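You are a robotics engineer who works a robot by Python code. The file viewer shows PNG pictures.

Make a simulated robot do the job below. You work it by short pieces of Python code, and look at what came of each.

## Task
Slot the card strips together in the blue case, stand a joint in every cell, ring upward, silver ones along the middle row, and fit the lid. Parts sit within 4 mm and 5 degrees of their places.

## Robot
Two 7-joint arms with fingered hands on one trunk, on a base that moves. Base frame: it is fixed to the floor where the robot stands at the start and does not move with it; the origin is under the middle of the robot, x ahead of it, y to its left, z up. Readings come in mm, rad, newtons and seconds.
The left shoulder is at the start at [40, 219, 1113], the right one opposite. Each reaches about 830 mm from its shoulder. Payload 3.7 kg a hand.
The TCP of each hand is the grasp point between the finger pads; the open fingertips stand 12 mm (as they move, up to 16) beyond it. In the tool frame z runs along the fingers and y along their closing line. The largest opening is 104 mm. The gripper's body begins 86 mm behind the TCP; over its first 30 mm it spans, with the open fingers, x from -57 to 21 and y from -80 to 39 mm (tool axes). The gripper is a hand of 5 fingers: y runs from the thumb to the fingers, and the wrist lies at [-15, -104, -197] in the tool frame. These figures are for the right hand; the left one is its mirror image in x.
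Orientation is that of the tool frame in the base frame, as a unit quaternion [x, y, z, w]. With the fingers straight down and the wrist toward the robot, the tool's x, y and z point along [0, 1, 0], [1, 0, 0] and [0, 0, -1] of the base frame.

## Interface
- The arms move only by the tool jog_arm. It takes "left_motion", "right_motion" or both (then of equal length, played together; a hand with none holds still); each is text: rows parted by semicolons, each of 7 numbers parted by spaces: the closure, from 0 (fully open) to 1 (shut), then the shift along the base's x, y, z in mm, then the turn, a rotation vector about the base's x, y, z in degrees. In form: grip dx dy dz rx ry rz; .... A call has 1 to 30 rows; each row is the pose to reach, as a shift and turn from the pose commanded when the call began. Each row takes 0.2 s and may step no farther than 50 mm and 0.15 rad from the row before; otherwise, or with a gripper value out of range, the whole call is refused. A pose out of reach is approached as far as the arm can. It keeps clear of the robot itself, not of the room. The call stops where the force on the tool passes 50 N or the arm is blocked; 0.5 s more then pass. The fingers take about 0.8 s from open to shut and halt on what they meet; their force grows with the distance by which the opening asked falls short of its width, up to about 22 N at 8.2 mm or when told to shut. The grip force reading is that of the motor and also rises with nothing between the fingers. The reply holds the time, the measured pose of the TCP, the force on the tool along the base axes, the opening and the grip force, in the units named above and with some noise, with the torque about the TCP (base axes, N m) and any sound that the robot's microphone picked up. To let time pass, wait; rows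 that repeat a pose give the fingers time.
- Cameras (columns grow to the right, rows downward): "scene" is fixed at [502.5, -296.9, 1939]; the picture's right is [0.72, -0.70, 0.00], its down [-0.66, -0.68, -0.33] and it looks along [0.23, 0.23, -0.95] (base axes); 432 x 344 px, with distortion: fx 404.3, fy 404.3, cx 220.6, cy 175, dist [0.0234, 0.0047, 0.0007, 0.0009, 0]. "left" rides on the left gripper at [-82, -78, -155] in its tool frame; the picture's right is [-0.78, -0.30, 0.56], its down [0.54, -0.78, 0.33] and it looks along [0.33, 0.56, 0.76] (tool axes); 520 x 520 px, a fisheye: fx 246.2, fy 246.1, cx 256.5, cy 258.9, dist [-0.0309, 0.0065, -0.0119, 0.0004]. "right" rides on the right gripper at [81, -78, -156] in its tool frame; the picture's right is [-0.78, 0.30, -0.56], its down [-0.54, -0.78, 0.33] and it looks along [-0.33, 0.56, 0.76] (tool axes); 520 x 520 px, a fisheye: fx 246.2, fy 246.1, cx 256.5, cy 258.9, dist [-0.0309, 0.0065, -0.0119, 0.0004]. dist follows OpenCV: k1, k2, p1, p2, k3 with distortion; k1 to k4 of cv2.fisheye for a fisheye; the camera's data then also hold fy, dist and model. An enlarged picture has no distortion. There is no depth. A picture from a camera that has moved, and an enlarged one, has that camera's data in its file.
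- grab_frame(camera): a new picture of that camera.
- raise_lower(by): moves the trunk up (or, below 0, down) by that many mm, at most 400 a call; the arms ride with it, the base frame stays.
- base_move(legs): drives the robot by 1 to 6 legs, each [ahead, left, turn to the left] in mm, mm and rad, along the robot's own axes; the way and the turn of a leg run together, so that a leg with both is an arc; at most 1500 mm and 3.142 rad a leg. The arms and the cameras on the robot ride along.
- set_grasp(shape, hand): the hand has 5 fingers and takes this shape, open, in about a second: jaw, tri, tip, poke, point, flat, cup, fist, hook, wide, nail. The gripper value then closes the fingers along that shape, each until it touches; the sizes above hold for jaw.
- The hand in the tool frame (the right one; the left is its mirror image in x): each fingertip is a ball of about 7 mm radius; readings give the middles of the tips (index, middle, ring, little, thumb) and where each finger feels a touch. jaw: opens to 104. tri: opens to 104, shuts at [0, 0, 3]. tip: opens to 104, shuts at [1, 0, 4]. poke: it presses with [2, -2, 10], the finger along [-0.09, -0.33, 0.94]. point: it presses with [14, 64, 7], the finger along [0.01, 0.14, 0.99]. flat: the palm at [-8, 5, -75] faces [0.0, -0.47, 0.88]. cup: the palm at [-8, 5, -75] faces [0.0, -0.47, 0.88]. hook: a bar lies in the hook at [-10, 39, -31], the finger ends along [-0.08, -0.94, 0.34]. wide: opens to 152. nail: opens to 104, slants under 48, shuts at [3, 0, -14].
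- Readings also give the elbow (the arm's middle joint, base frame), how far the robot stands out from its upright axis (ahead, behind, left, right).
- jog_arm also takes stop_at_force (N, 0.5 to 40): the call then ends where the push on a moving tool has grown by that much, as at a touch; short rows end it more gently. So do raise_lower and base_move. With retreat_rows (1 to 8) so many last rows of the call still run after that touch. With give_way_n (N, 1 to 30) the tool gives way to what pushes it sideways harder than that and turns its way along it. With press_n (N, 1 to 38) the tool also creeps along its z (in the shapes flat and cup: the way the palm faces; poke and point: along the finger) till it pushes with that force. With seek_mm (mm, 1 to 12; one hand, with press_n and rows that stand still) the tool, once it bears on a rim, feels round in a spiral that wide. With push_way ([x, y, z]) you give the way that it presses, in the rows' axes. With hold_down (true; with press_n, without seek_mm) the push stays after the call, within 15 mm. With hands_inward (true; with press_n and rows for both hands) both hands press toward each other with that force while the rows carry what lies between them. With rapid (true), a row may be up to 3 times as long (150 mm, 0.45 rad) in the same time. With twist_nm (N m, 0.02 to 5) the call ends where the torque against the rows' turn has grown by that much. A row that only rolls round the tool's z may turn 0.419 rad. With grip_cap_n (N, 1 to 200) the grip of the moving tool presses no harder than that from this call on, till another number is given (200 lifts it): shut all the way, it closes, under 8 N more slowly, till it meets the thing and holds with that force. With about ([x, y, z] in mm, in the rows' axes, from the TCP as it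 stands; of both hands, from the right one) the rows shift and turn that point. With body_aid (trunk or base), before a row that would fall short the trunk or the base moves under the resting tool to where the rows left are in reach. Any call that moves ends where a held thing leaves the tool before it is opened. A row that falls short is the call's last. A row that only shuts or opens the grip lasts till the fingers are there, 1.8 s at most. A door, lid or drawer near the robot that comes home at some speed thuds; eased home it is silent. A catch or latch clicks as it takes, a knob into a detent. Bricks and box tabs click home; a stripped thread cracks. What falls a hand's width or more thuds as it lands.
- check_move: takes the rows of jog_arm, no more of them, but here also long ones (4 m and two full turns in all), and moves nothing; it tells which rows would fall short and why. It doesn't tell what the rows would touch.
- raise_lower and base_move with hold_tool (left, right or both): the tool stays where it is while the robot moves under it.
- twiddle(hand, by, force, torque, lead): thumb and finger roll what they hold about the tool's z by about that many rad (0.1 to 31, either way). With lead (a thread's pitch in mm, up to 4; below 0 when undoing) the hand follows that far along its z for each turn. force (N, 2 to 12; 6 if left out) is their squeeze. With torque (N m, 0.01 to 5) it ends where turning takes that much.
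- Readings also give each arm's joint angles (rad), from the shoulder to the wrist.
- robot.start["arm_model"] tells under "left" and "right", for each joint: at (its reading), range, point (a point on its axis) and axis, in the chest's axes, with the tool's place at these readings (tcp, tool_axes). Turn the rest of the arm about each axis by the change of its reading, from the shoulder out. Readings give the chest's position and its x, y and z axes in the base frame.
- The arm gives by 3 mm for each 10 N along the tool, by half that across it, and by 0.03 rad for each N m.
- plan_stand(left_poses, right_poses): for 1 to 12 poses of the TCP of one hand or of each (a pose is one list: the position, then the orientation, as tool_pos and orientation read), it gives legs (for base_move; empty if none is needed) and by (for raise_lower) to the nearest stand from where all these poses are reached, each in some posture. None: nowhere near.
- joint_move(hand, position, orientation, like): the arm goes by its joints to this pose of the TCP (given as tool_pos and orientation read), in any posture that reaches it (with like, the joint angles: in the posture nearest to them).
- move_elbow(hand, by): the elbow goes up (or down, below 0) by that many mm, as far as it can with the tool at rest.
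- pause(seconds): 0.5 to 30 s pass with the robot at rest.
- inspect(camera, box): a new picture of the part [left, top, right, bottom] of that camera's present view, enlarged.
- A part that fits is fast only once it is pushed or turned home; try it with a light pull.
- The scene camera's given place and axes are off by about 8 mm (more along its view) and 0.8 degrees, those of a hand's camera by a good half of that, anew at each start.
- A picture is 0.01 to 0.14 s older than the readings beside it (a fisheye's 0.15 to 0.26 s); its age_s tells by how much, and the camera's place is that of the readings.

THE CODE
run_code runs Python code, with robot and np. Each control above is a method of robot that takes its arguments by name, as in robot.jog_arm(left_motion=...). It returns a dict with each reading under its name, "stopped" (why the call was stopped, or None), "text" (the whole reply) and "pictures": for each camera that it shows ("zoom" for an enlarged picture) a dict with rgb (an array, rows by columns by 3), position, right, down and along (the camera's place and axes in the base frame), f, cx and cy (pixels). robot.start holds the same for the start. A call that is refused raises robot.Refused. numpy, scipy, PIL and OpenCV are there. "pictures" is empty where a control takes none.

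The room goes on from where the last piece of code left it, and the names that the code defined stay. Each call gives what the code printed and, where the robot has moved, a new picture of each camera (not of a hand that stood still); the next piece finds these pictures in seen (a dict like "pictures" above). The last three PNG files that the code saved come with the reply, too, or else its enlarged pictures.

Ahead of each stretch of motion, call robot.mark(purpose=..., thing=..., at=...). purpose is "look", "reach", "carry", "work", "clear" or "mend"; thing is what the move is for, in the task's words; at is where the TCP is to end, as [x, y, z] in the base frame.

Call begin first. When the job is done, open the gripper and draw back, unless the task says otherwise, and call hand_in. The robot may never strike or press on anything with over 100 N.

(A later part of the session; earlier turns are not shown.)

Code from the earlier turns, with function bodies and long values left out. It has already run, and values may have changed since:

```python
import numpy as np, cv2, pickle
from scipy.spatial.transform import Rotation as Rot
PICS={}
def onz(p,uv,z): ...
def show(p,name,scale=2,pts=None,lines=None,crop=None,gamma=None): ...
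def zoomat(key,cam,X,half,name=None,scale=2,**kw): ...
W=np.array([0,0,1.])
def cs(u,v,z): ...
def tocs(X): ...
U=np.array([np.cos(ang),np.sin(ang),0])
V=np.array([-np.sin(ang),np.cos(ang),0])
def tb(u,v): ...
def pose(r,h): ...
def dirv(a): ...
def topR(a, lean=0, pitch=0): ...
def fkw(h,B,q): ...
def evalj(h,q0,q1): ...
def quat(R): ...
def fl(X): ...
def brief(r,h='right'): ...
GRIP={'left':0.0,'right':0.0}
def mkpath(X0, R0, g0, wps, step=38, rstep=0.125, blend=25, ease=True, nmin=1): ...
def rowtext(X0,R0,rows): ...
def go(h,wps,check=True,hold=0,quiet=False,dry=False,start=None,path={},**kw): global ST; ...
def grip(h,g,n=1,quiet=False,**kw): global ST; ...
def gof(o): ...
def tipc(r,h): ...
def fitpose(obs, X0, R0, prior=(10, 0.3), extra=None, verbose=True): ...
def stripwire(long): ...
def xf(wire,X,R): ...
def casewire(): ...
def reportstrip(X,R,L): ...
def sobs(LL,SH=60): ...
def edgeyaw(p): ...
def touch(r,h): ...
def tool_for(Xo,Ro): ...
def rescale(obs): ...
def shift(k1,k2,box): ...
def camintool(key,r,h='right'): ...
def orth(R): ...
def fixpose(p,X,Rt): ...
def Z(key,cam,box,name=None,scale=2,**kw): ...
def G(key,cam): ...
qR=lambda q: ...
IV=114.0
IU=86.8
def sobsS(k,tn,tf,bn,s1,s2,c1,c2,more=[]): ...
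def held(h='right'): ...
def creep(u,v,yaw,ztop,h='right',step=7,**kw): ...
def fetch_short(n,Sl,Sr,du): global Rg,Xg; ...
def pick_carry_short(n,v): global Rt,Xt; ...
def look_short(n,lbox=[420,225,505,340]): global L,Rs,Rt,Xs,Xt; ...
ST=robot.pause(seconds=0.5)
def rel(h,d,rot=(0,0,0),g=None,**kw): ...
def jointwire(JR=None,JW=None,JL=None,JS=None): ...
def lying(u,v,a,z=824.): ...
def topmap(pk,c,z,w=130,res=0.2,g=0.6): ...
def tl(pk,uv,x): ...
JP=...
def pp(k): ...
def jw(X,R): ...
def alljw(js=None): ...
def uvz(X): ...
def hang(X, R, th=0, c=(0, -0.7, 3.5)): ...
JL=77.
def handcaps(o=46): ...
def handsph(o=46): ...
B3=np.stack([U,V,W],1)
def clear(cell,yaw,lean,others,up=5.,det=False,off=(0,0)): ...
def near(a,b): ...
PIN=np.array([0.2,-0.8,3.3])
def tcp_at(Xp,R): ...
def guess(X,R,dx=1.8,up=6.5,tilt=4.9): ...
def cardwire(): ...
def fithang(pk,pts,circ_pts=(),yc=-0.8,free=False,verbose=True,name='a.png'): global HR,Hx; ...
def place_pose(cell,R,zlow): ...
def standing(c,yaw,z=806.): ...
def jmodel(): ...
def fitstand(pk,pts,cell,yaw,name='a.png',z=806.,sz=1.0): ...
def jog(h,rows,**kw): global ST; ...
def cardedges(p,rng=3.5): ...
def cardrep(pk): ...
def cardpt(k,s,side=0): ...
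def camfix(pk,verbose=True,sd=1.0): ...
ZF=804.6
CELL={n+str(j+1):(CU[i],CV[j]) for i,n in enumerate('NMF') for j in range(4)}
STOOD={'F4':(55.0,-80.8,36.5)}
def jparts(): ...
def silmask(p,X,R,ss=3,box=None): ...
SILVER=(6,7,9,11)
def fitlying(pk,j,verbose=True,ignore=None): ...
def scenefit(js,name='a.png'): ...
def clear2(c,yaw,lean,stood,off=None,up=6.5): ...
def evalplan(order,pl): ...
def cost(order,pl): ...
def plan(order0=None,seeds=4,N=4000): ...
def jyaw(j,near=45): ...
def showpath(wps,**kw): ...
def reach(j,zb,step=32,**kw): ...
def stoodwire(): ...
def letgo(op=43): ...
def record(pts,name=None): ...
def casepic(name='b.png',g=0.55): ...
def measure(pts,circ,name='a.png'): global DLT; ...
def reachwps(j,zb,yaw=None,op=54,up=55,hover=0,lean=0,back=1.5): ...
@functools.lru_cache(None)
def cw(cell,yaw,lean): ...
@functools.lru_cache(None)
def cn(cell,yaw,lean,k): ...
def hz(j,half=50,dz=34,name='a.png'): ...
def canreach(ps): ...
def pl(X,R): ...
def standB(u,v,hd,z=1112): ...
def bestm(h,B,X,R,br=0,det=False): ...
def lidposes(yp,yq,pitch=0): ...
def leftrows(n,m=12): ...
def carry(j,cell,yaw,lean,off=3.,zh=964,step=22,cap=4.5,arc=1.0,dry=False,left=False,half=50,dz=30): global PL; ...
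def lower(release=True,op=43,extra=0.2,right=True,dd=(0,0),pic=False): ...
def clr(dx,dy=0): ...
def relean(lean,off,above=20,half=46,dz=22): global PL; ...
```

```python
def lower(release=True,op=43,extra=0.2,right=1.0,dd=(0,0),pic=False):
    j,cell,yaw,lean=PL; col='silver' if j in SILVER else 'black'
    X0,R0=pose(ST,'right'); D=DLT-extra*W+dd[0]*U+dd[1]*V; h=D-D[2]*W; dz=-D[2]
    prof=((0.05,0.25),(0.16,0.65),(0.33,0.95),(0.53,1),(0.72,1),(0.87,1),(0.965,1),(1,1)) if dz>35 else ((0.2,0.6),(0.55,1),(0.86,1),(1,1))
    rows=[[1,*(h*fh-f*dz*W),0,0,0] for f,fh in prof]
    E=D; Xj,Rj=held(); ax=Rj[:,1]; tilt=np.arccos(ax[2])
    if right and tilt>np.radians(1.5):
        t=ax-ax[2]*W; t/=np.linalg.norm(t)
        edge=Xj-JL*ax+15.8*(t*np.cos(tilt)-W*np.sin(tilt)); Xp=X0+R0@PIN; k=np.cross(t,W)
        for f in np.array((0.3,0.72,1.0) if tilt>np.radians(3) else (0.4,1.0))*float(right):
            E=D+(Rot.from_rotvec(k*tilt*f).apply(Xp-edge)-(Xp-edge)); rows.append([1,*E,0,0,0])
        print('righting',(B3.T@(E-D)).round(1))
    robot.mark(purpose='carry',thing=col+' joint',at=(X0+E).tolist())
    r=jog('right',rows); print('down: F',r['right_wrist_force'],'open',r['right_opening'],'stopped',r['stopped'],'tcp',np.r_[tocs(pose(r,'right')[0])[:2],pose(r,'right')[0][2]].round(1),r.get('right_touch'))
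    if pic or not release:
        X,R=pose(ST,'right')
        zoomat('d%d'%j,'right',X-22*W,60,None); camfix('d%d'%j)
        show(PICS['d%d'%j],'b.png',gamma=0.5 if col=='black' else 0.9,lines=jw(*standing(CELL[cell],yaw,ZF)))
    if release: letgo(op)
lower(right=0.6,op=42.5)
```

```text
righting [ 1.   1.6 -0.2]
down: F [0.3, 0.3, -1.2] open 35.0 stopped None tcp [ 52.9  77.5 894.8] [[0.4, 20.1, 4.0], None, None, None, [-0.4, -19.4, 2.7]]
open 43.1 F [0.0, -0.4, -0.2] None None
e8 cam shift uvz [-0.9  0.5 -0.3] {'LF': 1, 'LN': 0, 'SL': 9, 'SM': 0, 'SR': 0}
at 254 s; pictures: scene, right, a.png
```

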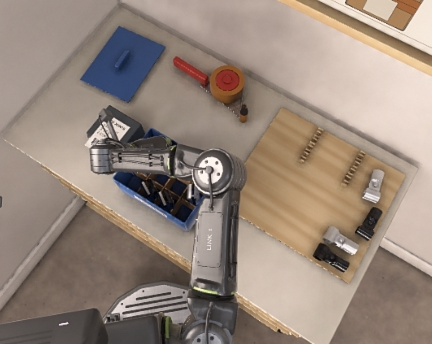

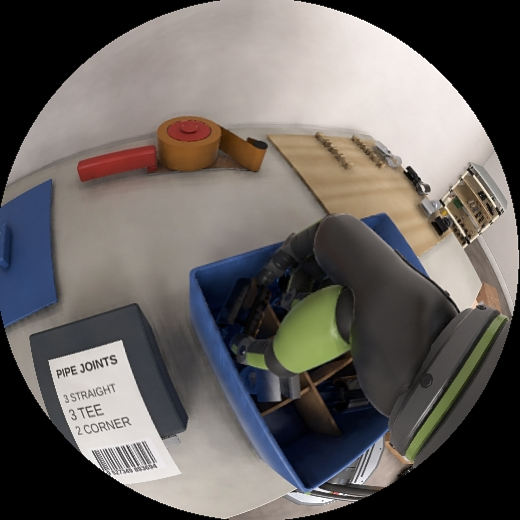

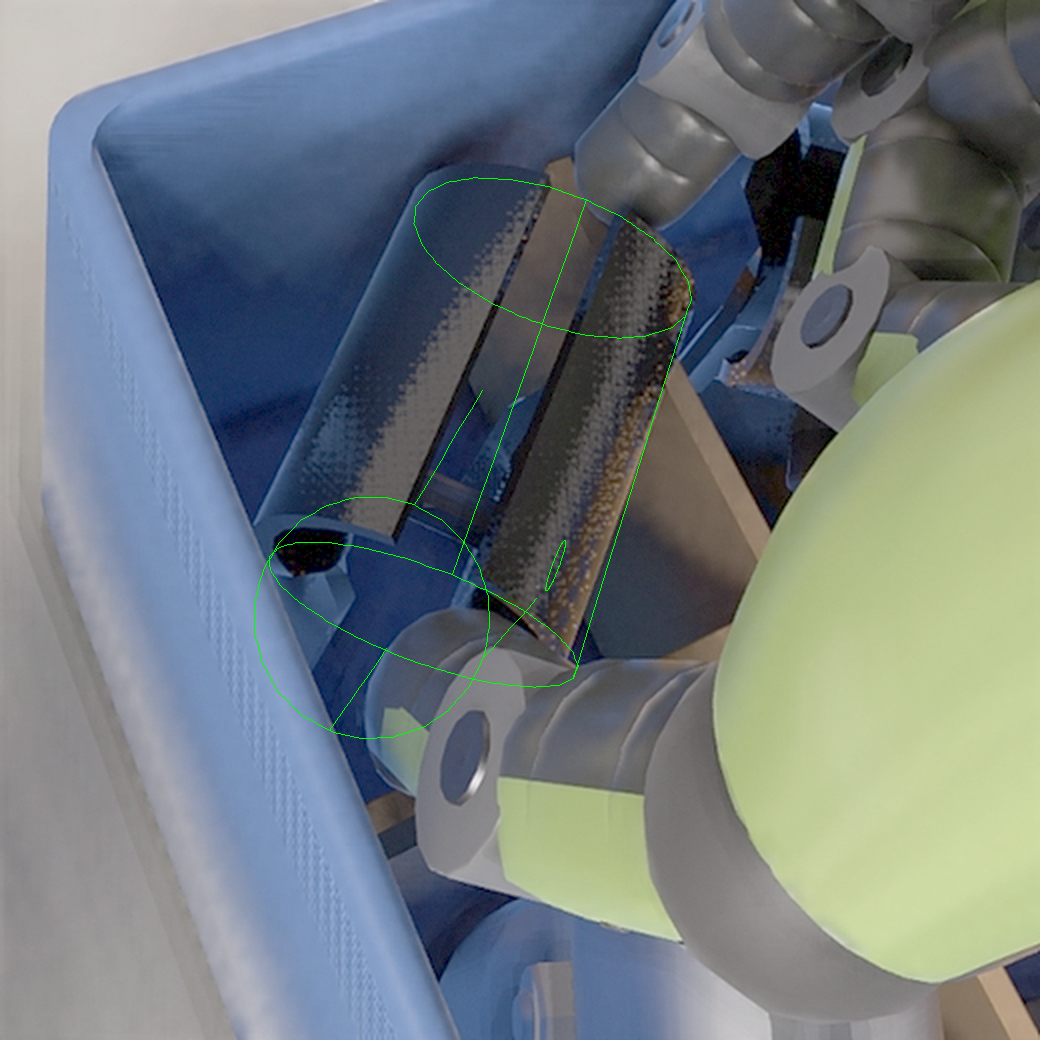

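```python
def widefix(j):
    X,R=pose(ST,'right'); zoomat('ew','right',X-50*W,110,None); s=camfix('ew'); p=PICS['e%d'%j]; p['position']=p['pos0']+B3@s
widefix(8)
q=record(dict(A=(547,180),B=(392,540),C=(626,218),D=(484,590)))
scenefit([9,10,11,12],'b.png')
```

```text
ew cam shift uvz [-1.7  0.4 -0. ] {'LF': 0, 'LN': 25, 'SL': 29, 'SM': 0, 'SR': 0}
F1 stands at [ 55.6  82.8 -47.3 804.6] off target [0.1 0. ] rms 1.37
J 9 [ 922.7 -601.6 -170.1] -> [ 922.6 -601.6 -170.1]
J 10 [ 814.8 -631.1  178.8] -> [ 814.8 -630.9  178.8]
J 11 [ 759.2 -555.6   88.6] -> [ 759.2 -555.5   88.6]
J 12 [ 703.3 -554.7   88.8] -> [ 703.3 -554.8   88.8]
at 254 s; pictures: b.png
```

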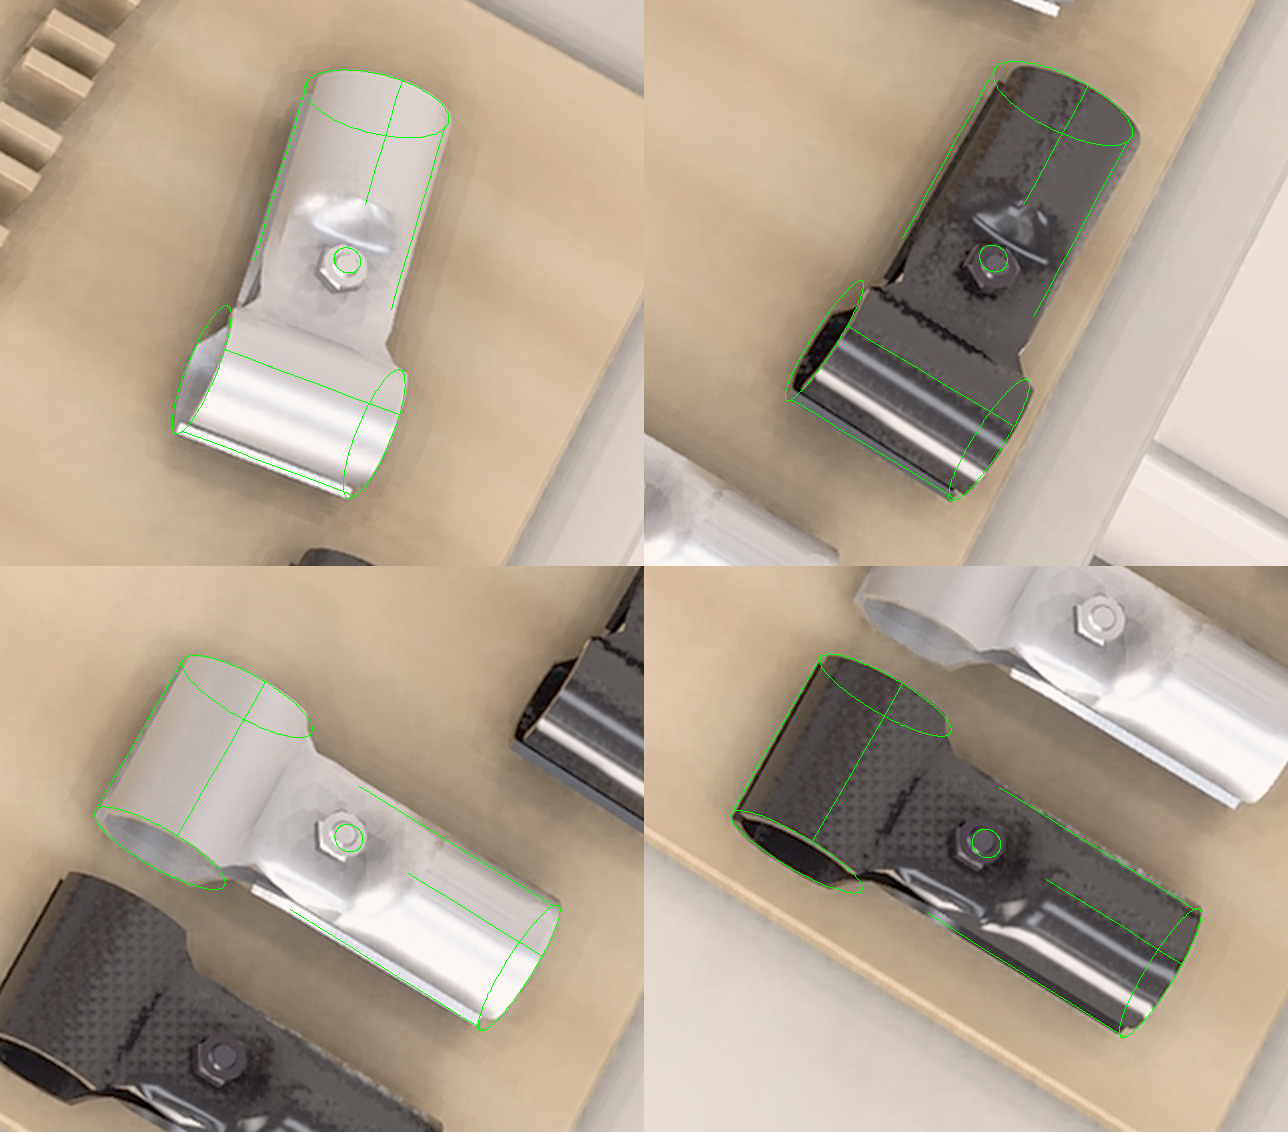

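```python
JP[10]=(815.0,-631.2,178.0)
for c,y in (('N4',135),('N4',-45),('N1',45)):
    sg=1 if y==-45 else -1
    for l in (15,20,25): print(c,y,sg*l,[(o,np.round(clear2(CELL[c],y,sg*l,list(STOOD.values()),off=sg*o,up=9.5),1).tolist()) for o in (3,5,7,9)])
p=PICS['ew']; G('wide','right'); p=PICS['wide']
for uv in ((441,210),(466,246)): print(uvz(onz(p,uv,0)))
print(canreach([(tb(815,-631)+z*W,topR(88)) for z in (900,830)]),canreach([(tb(922.6,-601.6)+z*W,topR(100,25)) for z in (900,827)]),canreach([(tb(922.6,-601.6)+z*W,topR(-80,0)) for z in (900,827)]))
```

```text
N4 135 -15 [(3, [0.1, 6.3]), (5, [1.5, 4.4]), (7, [2.9, 2.6]), (9, [4.3, 0.9])]
N4 135 -20 [(3, [1.3, 5.1]), (5, [2.7, 3.4]), (7, [4.1, 1.6]), (9, [5.5, -0.1])]
N4 135 -25 [(3, [2.5, 3.8]), (5, [3.9, 2.2]), (7, [5.4, 0.6]), (9, [6.8, -1.1])]
N4 -45 15 [(3, [0.2, 5.8]), (5, [1.6, 3.9]), (7, [3.0, 2.1]), (9, [4.4, 0.4])]
N4 -45 20 [(3, [1.4, 4.7]), (5, [2.8, 2.9]), (7, [4.2, 1.1]), (9, [5.6, -0.6])]
N4 -45 25 [(3, [2.6, 3.4]), (5, [4.0, 1.9]), (7, [5.5, 0.1]), (9, [6.9, -1.6])]
N1 45 -15 [(3, [0.2, 5.6]), (5, [1.6, 3.9]), (7, [3.0, 2.1]), (9, [4.4, 0.3])]
N1 45 -20 [(3, [1.4, 4.7]), (5, [2.8, 3.0]), (7, [4.2, 1.3]), (9, [5.6, -0.4])]
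N1 45 -25 [(3, [2.6, 3.8]), (5, [4.0, 2.0]), (7, [5.5, 0.3]), (9, [6.9, -1.2])]
[ 1008.  -3040.9     0. ]
[  455.1 -3076.6     0. ]
every row is in reach every row is in reach every row is in reach
at 254 s; pictures: scene
```

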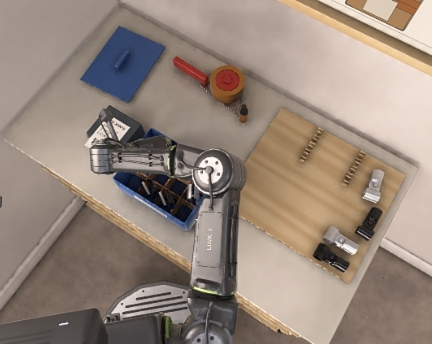

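```python
wps=reachwps(10,828.8,back=-3); print(len(mkpath(*pose(ST,'right'),GRIP['right'],wps,step=36)))
r=reach(10,828.8,back=-3,step=36); casepic()
```

```text
26
t 260.5 stopped None | tcp uvz [ 813.2 -628.   831.9] case [ 166.  -531.8] yaw 88.0 z-axis [-0.002, 0.0, -1.0] | F [0.4, 0.1, -0.1] M [0.0, 0.01, -0.01] open 52.8 gf 0.0
   q [2.32, 1.86, -2.19, 0.93, 1.99, -1.6, -1.67] elbow [ 535. -673. 1046.] chest z 1103.3 tips [[-0.2, 33.6, 4.5], [-7.6, -4.0, -47.5], [-26.1, -6.3, -54.6], [-36.8, -9.4, -62.4], [-0.6, -34.0, 2.4]]
   > right joints allow a turn about the tool's z of: [4.538, -1.222]
   err [ 0.6  2.5 -0.2] [-0.01, 0.11, -0.05] rows 27
at 261 s; pictures: scene, right, a.png, b.png
```

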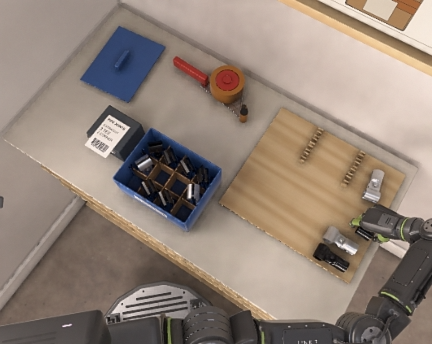

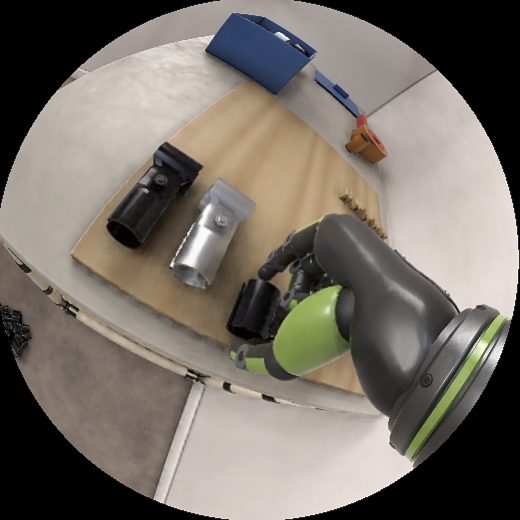

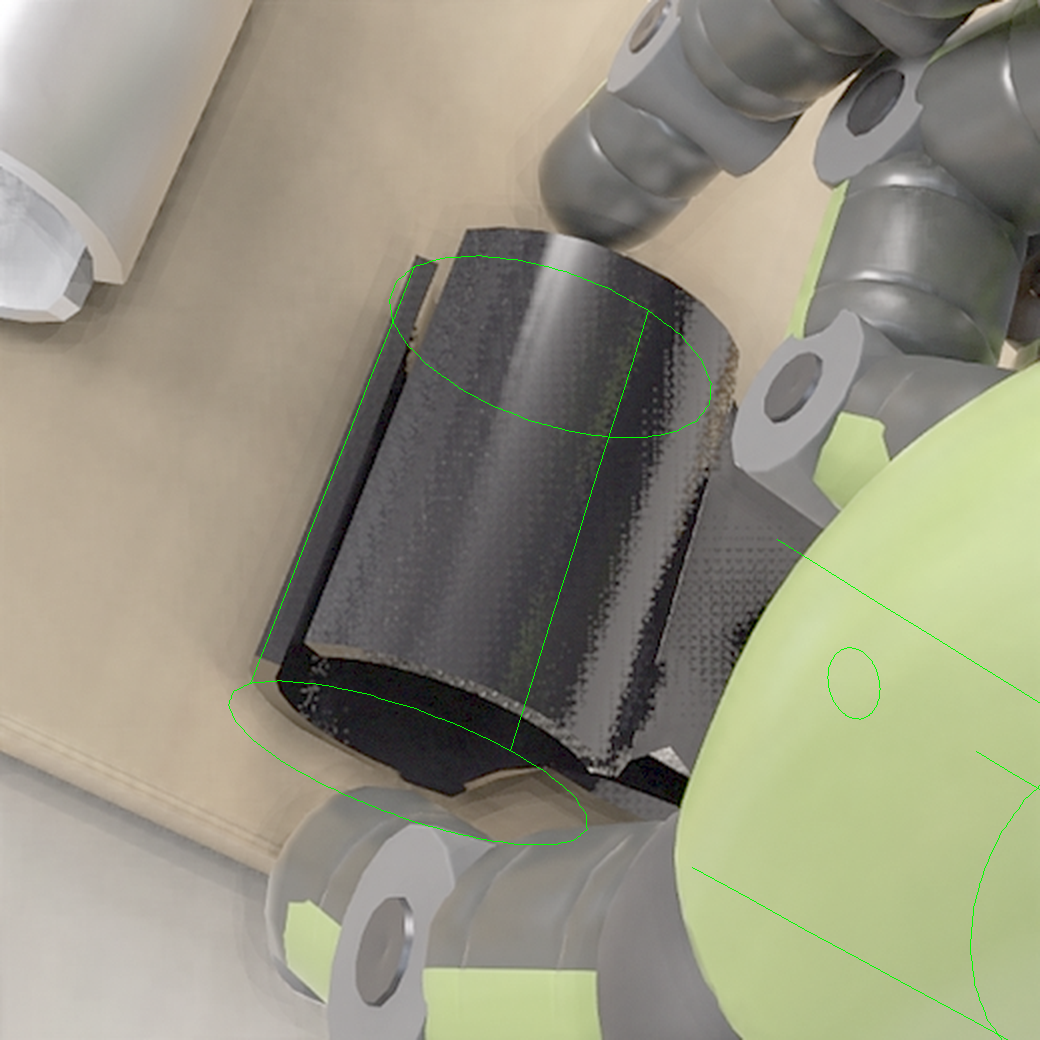

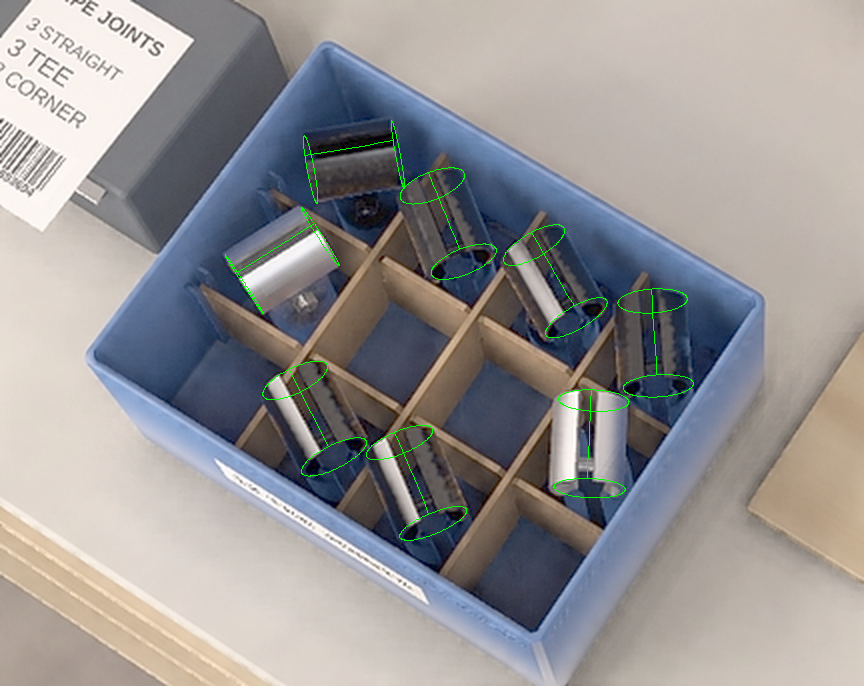

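```python
r=carry(10,'N4',135,-21,off=-5.5,zh=968,half=46,dz=22,arc=0.7)
```

```text
CHECK 28 every row is in reach
{'step': 27, 'rstep': 0.135}
closed: open 32.9 gf 4.4 [[-0.6, 19.6, 4.9], None, None, None, [-0.4, -21.0, 3.4]]
Traceback (most recent call last):
  File "code167", line 1, in <module>
    r=carry(10,'N4',135,-21,off=-5.5,zh=968,half=46,dz=22,arc=0.7)
  File "code154", line 20, in carry
    assert 33<r['right_opening']<41
           ^^^^^^^^^^^^^^^^^^^^^^^^
AssertionError
at 262 s; pictures: scene, right
```

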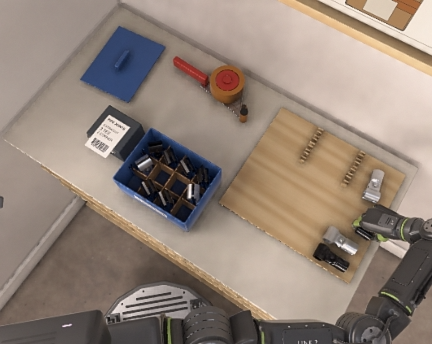

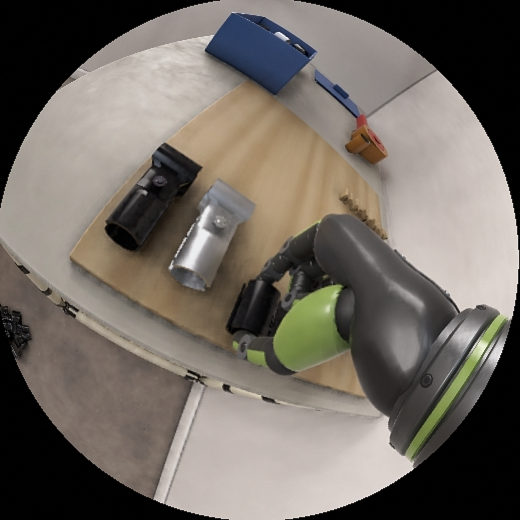

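```python
def carry(j,cell,yaw,lean,off=3.,zh=964,step=22,cap=4.5,arc=1.0,dry=False,half=50,dz=30):
    global PL
    col='silver' if j in SILVER else 'black'
    def mk():
        X0,R0=pose(ST,'right'); s=-dirv(JP[j][2])*arc; Rp=topR(yaw,lean); xh=dirv(yaw+90)
        Xpin=cs(*CELL[cell],0)+off*xh
        sl=Rot.from_matrix(Rp@R0.T).as_rotvec(); Rs=lambda f:Rot.from_rotvec(sl*f).as_matrix()@R0
        A=X0+36*s+114*W; Bp=Xpin+1017*W
        d=Bp-A; d[2]=0; f=next(f for f in np.linspace(0,1,101) if (tocs(A+f*d)[1]>-IV-50 and tocs(A+f*d)[0]<IU+50) or f==1)
        M=A+f*d; M[2]=1017
        fr=np.linalg.norm(M-A)/(np.linalg.norm(M-A)+np.linalg.norm(Bp-M))
        wps=[(X0+10*s+35*W,R0,1.0),(X0+28*s+72*W,R0,1.0),(A,R0,1.0),(tcp_at(M,Rs(fr)),Rs(fr),1.0),(tcp_at(Bp,Rp),Rp,1.0,12),(tcp_at(Xpin+zh*W,Rp),Rp,1.0)]
        st=step
        while len(mkpath(X0,R0,1.0,wps,step=st,rstep=0.135))>27 and st<45: st+=1
        return wps,dict(step=st,rstep=0.135),tcp_at(Xpin+888*W,Rp)
    wps,pa,Xe=mk(); t=go('right',wps,dry=True,path=pa); print(pa)
    if dry or 'every row is in reach' not in t: return
    if GRIP['right']<1: grip('right',1.0,grip_cap_n=cap,quiet=True)
    r=ST; tc=r['right_touch']; print('closed: open',r['right_opening'],'gf',r['right_grasp_force'],tc,r['right_fingertips'][0],r['right_fingertips'][4])
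    assert tc[0] and tc[4] and 37.5<tc[0][1]-tc[4][1]<43
    PL=(j,cell,yaw,lean); wps,pa,Xe=mk()
    robot.mark(purpose='carry',thing=col+' joint',at=Xe.tolist())
    r=go('right',wps,hold=min(3,30-len(mkpath(*pose(ST,'right'),1.0,wps,**pa))),path=pa)
    X,R=pose(ST,'right')
    zoomat('h%d'%j,'right',X-dz*W,half,'a.png',gamma=0.5 if col=='black' else 0.8)
    zoomat('hw%d'%j,'right',X-70*W,90,None); camfix('hw%d'%j)
    del JP[j]
    return r
r=carry(10,'N4',135,-21,off=-5.5,zh=968,half=46,dz=22,arc=0.7)
```

```text
CHECK 27 every row is in reach
{'step': 27, 'rstep': 0.135}
closed: open 32.9 gf 4.4 [[-0.6, 19.6, 4.9], None, None, None, [-0.4, -21.0, 3.4]] [-0.2, 24.0, 3.4] [-0.4, -27.0, 3.2]
t 268.8 stopped None | tcp uvz [ 594.5 -175.6  970.5] case [-52.6 -79.4] yaw 135.1 z-axis [-0.249, -0.255, -0.934] | F [0.1, 0.8, -0.9] M [0.02, 0.02, -0.01] open 34.5 gf 4.2
   q [1.99, 0.96, -2.0, 1.74, 2.52, -1.34, -0.92] elbow [ 670. -476. 1180.] chest z 1109.5 tips [[-0.2, 24.0, 3.4], [-7.6, -3.6, -55.4], [-25.7, -6.4, -61.9], [-36.0, -5.9, -68.9], [-0.4, -27.0, 3.2]]
   > left_mean force: [-0.25, -0.11, -0.01]
   > right_mean force: [-0.01, 0.11, -1.15]
   > right_touch: [[-1.0, 19.3, 4.1], -, -, -, [-0.6, -21.6, 3.5]]
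   > right joints allow a turn about the tool's z of: [4.014, -2.094]
   err [-0.9 -2.3 -0.5] [-0.04, -0.23, 0.14] rows 30
hw10 cam shift uvz [0.2 2.  1. ] {'LF': 36, 'LN': 9, 'SL': 0, 'SM': 13, 'SR': 15}
at 269 s; pictures: scene, right, a.png
```

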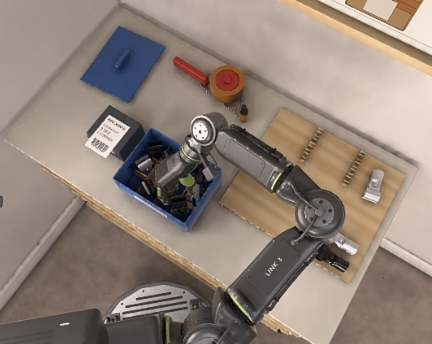

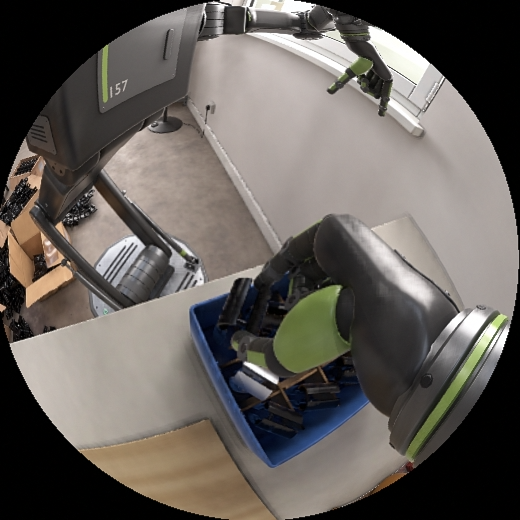

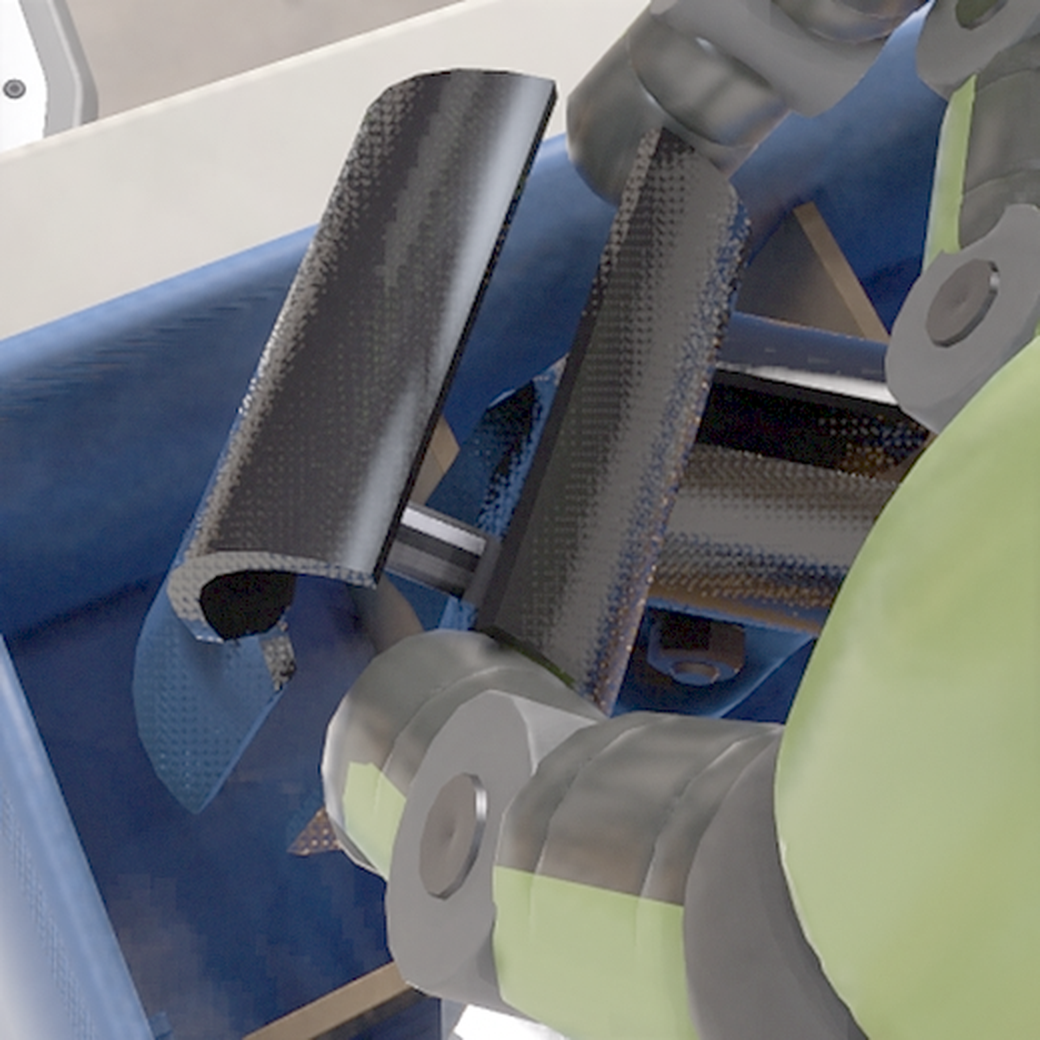

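```python
measure(dict(A=(552,80),B=(372,574),C=(663,128),D=(493,626),E=(195,814),F=(288,852)),[(133,685),(143,620),(148,750)],name=None)
print([(dx,clr(dx)) for dx in (-2,-1,0,1,2)],[(dy,clr(0,dy)) for dy in (-1,1)])
G('back','right')
```

```text
ring centre tool [ 3.  -1.  11.3] pinch in joint frame [-0.1  6.5  5.3] model [ 4.3  4.6 77.  15.1] rms 1.01
foot-pinch (xh,y,z) [  7.   -3.  -83.4] tilt top->xh -1.2, ->y 2.1 foot case [-55.7 -88.3 884.1] ring case [-56.7 -84.9 961.1]
move uvz [ -0.1   3.4 -79.8] final pinch [-52.9 -75.5 888.7] clear wall/neighbour [2.6 0.7]
[(-2, [4.1, -0.9]), (-1, [3.3, -0.1]), (0, [2.6, 0.7]), (1, [1.9, 1.5]), (2, [1.2, 2.4])] [(-1, [3.3, 0.5]), (1, [1.9, 0.9])]
at 269 s; pictures: none, as the robot has not moved
```

```python
def lower(release=True,op=43,extra=0.2,right=1.0,dd=(0,0),pic=False,level=False):
    j,cell,yaw,lean=PL; col='silver' if j in SILVER else 'black'
    X0,R0=pose(ST,'right'); Xj,Rj=held(); Xp=X0+R0@PIN; D=DLT-extra*W+dd[0]*U+dd[1]*V; rv=np.zeros(3)
    if level:
        y=dirv(yaw); ax=Rj[:,1]; rv=np.cross(y,W)*np.arcsin(ax@y); dR=Rot.from_rotvec(rv).as_matrix()
        F0=Xj-JL*ax; Xj=Xp+dR@(Xj-Xp); Rj=dR@Rj; F1=Xj-JL*Rj[:,1]
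        D=D-(F1-F0)+15.8*(np.sin(np.arccos(Rj[2,1]))-np.sin(np.arccos(ax[2])))*W
        pf=Xp+D+np.array(PICS['hw%d'%j]['position'])-PICS['hw%d'%j]['pos0']
        print('levelled: y tilt',np.degrees(Rj[:,1]@y).round(1),'pinch',tocs(pf)[:2].round(1),np.round(clear2(tocs(pf)[:2],yaw,lean,list(STOOD.values()),off=0,up=pf[2]-ZF-JL),1))
    h=D-D[2]*W; dz=-D[2]
    def row(Dp,f): return [1,*(Xp+Dp-Rot.from_rotvec(rv*f).as_matrix()@R0@PIN-X0),*np.degrees(rv*f)]
    prof=((0.05,0.25),(0.16,0.65),(0.33,0.95),(0.53,1),(0.72,1),(0.87,1),(0.965,1),(1,1)) if dz>35 else ((0.2,0.6),(0.55,1),(0.86,1),(1,1))
    rows=[row(h*fh-f*dz*W,fh) for f,fh in prof]
    E=D; ax=Rj[:,1]; tilt=np.arccos(ax[2])
    if right and tilt>np.radians(1.5):
        t=ax-ax[2]*W; t/=np.linalg.norm(t)
        edge=Xj-JL*ax+15.8*(t*np.cos(tilt)-W*np.sin(tilt)); k=np.cross(t,W)
        for f in np.array((0.3,0.72,1.0) if tilt>np.radians(3) else (0.4,1.0))*float(right):
            E=D+(Rot.from_rotvec(k*tilt*f).apply(Xp-edge)-(Xp-edge)); rows.append(row(E,1))
        print('righting',(B3.T@(E-D)).round(1))
    robot.mark(purpose='carry',thing=col+' joint',at=(X0+E).tolist())
    r=jog('right',rows); print('down: F',r['right_wrist_force'],'open',r['right_opening'],'stopped',r['stopped'],'tcp',np.r_[tocs(pose(r,'right')[0])[:2],pose(r,'right')[0][2]].round(1),r.get('right_touch'))
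    if pic or not release:
        X,R=pose(ST,'right')
        zoomat('d%d'%j,'right',X-22*W,60,None); zoomat('ew','right',X-50*W,110,None); PICS['d%d'%j]['position']=np.array(PICS['d%d'%j]['position'])+B3@camfix('ew')
        show(PICS['d%d'%j],'b.png',gamma=0.5 if col=='black' else 0.9,lines=jw(*standing(CELL[cell],yaw,ZF))+stoodwire())
    if release: letgo(op)
def letgo(op=43):
    j,cell,yaw,lean=PL; col='silver' if j in SILVER else 'black'
    X,R=pose(ST,'right')
    robot.mark(purpose='clear',thing=col+' joint',at=X.tolist())
    r=grip('right',gof(op),n=2,quiet=True); print('open',r['right_opening'],'F',r['right_wrist_force'],r.get('right_touch'),r.get('sound'))
    X,R=pose(ST,'right')
    zoomat('e%d'%j,'right',X-22*W,60,None); PICS['e%d'%j]['pos0']=np.array(PICS['e%d'%j]['position'],float); widefix(j)
    show(PICS['e%d'%j],'a.png',gamma=0.5 if col=='black' else 0.9,lines=jw(*standing(CELL[cell],yaw,ZF))+stoodwire())
y=dirv(135); ax=held()[1][:,1]; print(np.degrees(Rot.from_rotvec(np.cross(y,W)*np.arcsin(ax@y)).apply(ax)@y))
assert abs(Rot.from_rotvec(np.cross(y,W)*np.arcsin(ax@y)).apply(ax)@y)<0.005
lower(release=False,level=True,dd=(-0.7,-0.7))
```

```text
0.0004923639905952908
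levelled: y tilt 0.0 pinch [-51.2 -78.5] [3.6 0.7]
down: F [-0.3, -0.3, 0.4] open 36.0 stopped None tcp [-50.3 -79.4 891.8] [[0.4, 18.6, 4.5], None, None, None, [-0.3, -20.8, 2.7]]
ew cam shift uvz [-0.5  1.6  0.5] {'LF': 17, 'LN': 1, 'SL': 0, 'SM': 0, 'SR': 15}
at 271 s; pictures: scene, right, b.png
```

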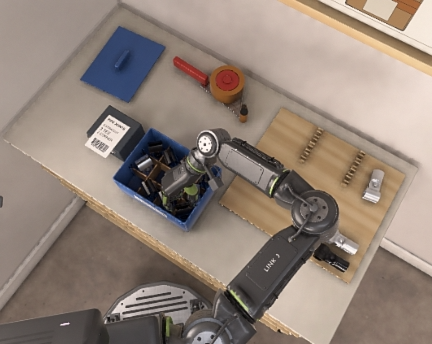

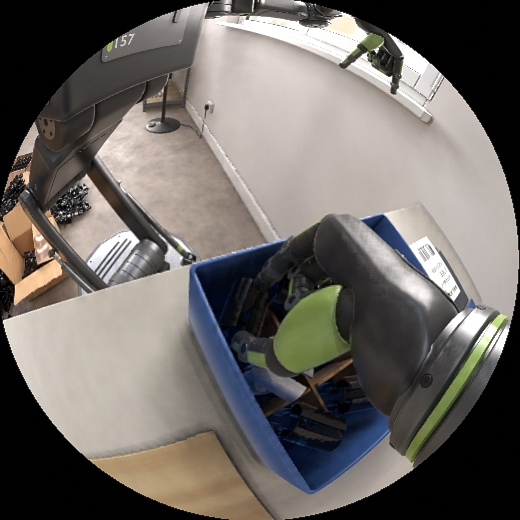

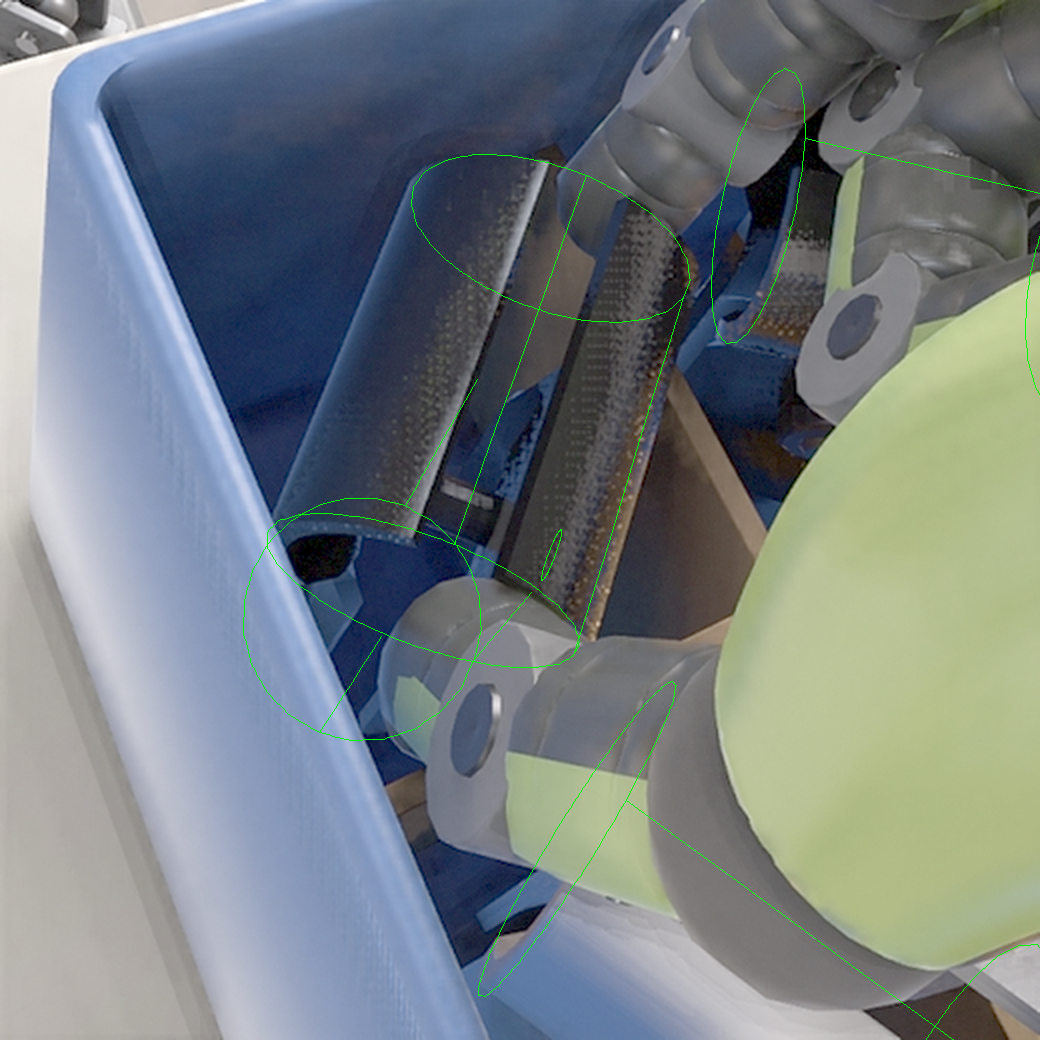

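```python
letgo(42.5)
```

```text
open 39.9 F [1.2, 0.0, -0.6] None None
ew cam shift uvz [-0.6  1.5  0.5] {'LF': 17, 'LN': 1, 'SL': 0, 'SM': 0, 'SR': 14}
at 272 s; pictures: scene, right, a.png
```

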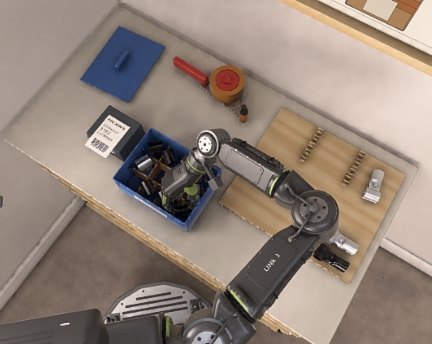

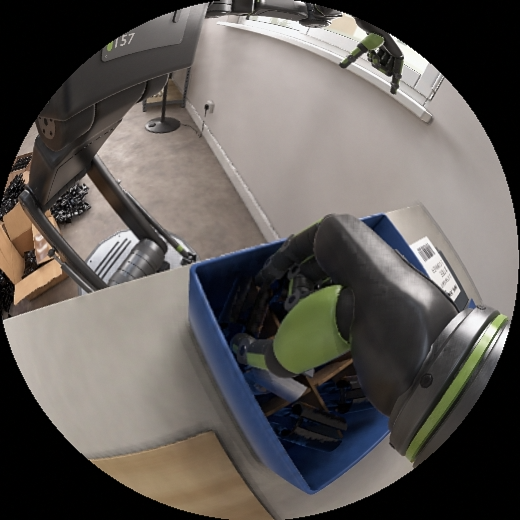

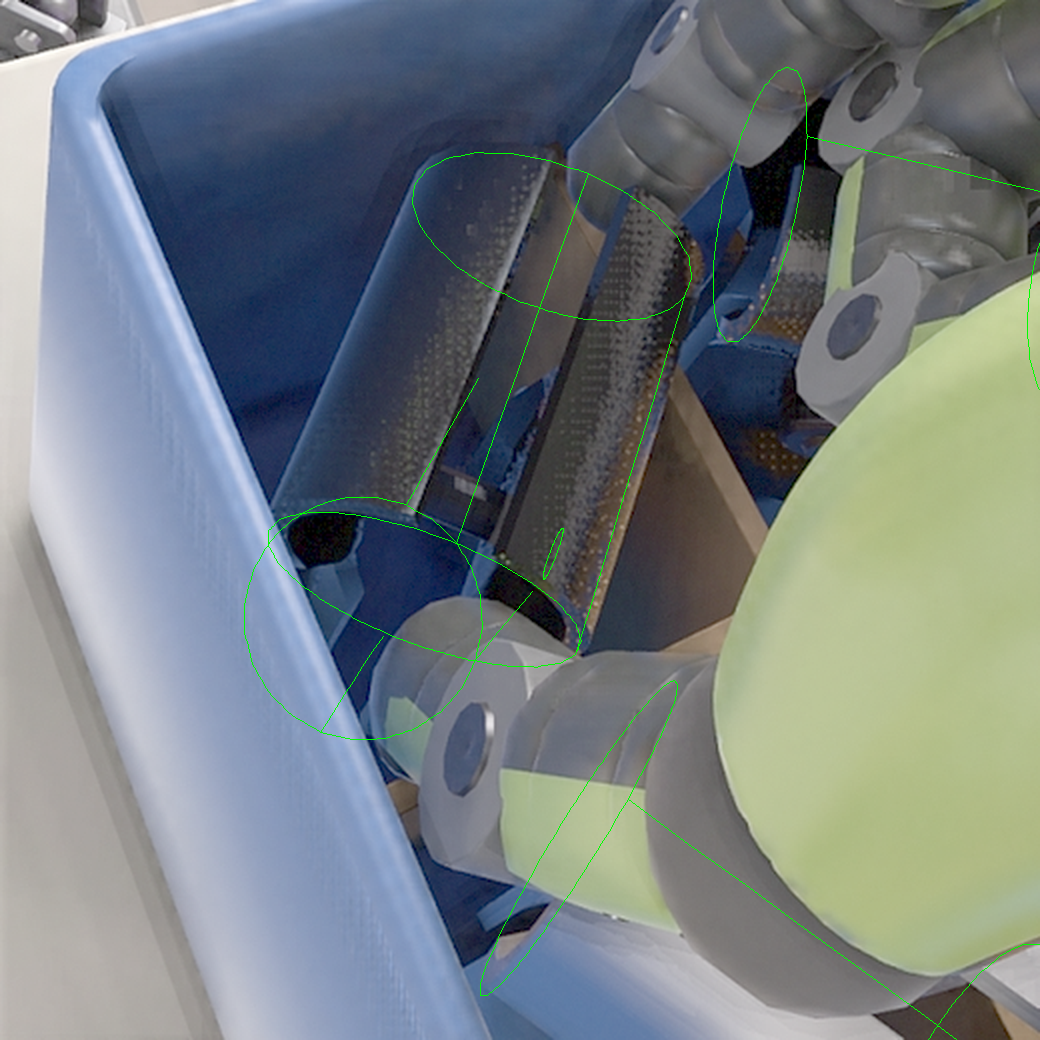

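```python
q=record(dict(A=(551,153),B=(412,516),C=(638,187),D=(505,560)))
p=PICS['e10']; sh=np.array(p['position'])-p['pos0']; t=tipc(ST,'right')+sh; Xs,Rs=standing(q[:2],q[2],ZF)
print(ST['right_fingertips'][0],ST['right_fingertips'][4],((t[[0,4]]-Xs)@Rs).round(1))
```

```text
N4 stands at [-55.8 -82.  134.3 804.7] off target [-0.3  0.8] rms 1.37
[1.0, 26.8, 3.6] [0.3, -29.6, 3.4] [[ 26.3   8.3   3.9]
 [-30.1   6.1   5.4]]
at 272 s; pictures: none, as the robot has not moved
```

```python
X0,R0=pose(ST,'right'); JP[99]=(690.3-0.8,-583,88.8)
wps=reachwps(99,826.3,op=62,back=0); del JP[99]
wps=[(X0+1.3*dirv(135)+9*W-1.5*dirv(225),R0,GRIP['right'],3)]+[(wps[0][0]+1.3*dirv(135),)+wps[0][1:]]+wps[1:]
print(len(mkpath(X0,R0,GRIP['right'],wps,step=34,rstep=0.135)))
showpath(wps,step=34,rstep=0.135)
```

```text
25
[-50. -77. 909.] 135 21 42
[-48. -76. 941.] 135 21 43
[-46. -82. 948.] 129 20 44
[-44. -91. 948.] 122 20 46
[ -42. -100.  948.] 115 19 48
[ -40. -108.  948.] 107 18 50
[ -38. -117.  948.] 100 17 52
[ -36. -125.  948.] 92 16 54
[ -34. -134.  948.] 85 15 56
[ -32. -143.  948.] 78 14 58
[ -30. -151.  948.] 70 13 59
[ -28. -161.  948.] 63 12 61
[ -23. -184.  944.] 56 11 62
[ -16. -215.  938.] 50 10 62
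[  -9. -247.  932.] 44 9 62
[  -2. -278.  925.] 38 8 62
[   5. -310.  919.] 32 6 62
[  11. -341.  913.] 26 5 62
[  18. -373.  907.] 20 4 62
[  25. -404.  901.] 14 3 62
[  32. -436.  895.] 8 2 62
[  39. -467.  888.] 2 1 62
[  43. -485.  871.] -1 0 62
[  43. -487.  839.] -1 0 62
[  43. -487.  830.] -1 0 62
at 272 s; pictures: none, as the robot has not moved
```

```python
def reachwps(j,zb,yaw=None,op=54,up=55,hover=0,lean=0,back=1.5):
    X0,R0=pose(ST,'right'); yaw=jyaw(j) if yaw is None else yaw; Rg=topR(yaw,lean)
    Xg=tb(*JP[j][:2])-back*dirv(JP[j][2])+zb*W-Rg@np.array([0,-0.8,3.3])+hover*W
    X1=X0+up*W-0.25*up*(R0[:,2]-R0[2,2]*W); X1[2]=max(X1[2],948)
    sl=Rot.from_matrix(Rg@R0.T).as_rotvec()
    d=Xg-X1; d[2]=0; s=next(s for s in np.linspace(0,1,101) if tocs(X1+s*d)[1]<-IV-60 or tocs(X1+s*d)[0]>IU+60 or s==1)
    X2=X1+s*d; R2=Rot.from_rotvec(sl*s).as_matrix()@R0
    return [(X1,R0,GRIP['right'],15),(X2,R2,gof((op+43)/2)),(Xg+55*W,Rg,gof(op)),(Xg+8*W,Rg,gof(op)),(Xg,Rg,gof(op))]
def runpath(h,pts,hold=1,**kw):
    X0,R0=pose(ST,h); pts=list(pts)+[pts[-1]]*hold
    rows=[[g,*(X-X0),*np.degrees(Rot.from_matrix(R@R0.T).as_rotvec())] for X,R,g in pts]
    t=robot.check_move(**{h+'_motion':'; '.join(' '.join('%.3f'%x for x in r) for r in rows)})['text']
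    assert 'every row is in reach' in t,t
    r=jog(h,rows,**kw); brief(r,h); return r
X0,R0=pose(ST,'right'); JP[99]=(690.3-0.8,-583,88.8)
wps=reachwps(99,826.3,op=62,back=0); del JP[99]
Xa=X0+1.3*dirv(135)+3*W; wps[0]=(wps[0][0]+1.3*dirv(135),)+wps[0][1:]
pts=[(Xa,R0,GRIP['right'])]+list(mkpath(Xa,R0,GRIP['right'],wps,step=32,rstep=0.135)); print(len(pts))
robot.mark(purpose='reach',thing='black joint',at=wps[-1][0].tolist())
r=runpath('right',pts[:-2],hold=2)
X,R=pose(ST,'right')
zoomat('n1','right',X+R@np.array([10,25,35]),60,'a.png',gamma=0.55,lines=alljw([11,12])); casepic()
```

```text
24
t 277.6 stopped None | tcp uvz [ 690.2 -581.5  868.7] case [  43.1 -485.3] yaw -0.8 z-axis [0.0, 0.003, -1.0] | F [0.8, -1.0, -0.7] M [-0.02, 0.02, -0.03] open 62.2 gf 0.1
   q [1.99, 2.55, -1.79, 2.3, 1.02, -1.24, 0.5] elbow [ 325. -707. 1001.] chest z 1107.3 tips [[-0.3, 37.9, 3.2], [-7.7, -3.8, -46.4], [-25.4, -6.9, -54.9], [-36.8, -8.5, -62.5], [0.1, -36.9, 3.4]]
   > left_mean force: [-0.25, -0.25, 0.04]
   > right_mean force: [0.18, 0.07, -0.11]
   > right joints allow a turn about the tool's z of: [2.094, -3.665]
at 278 s; pictures: scene, right, a.png, b.png
```

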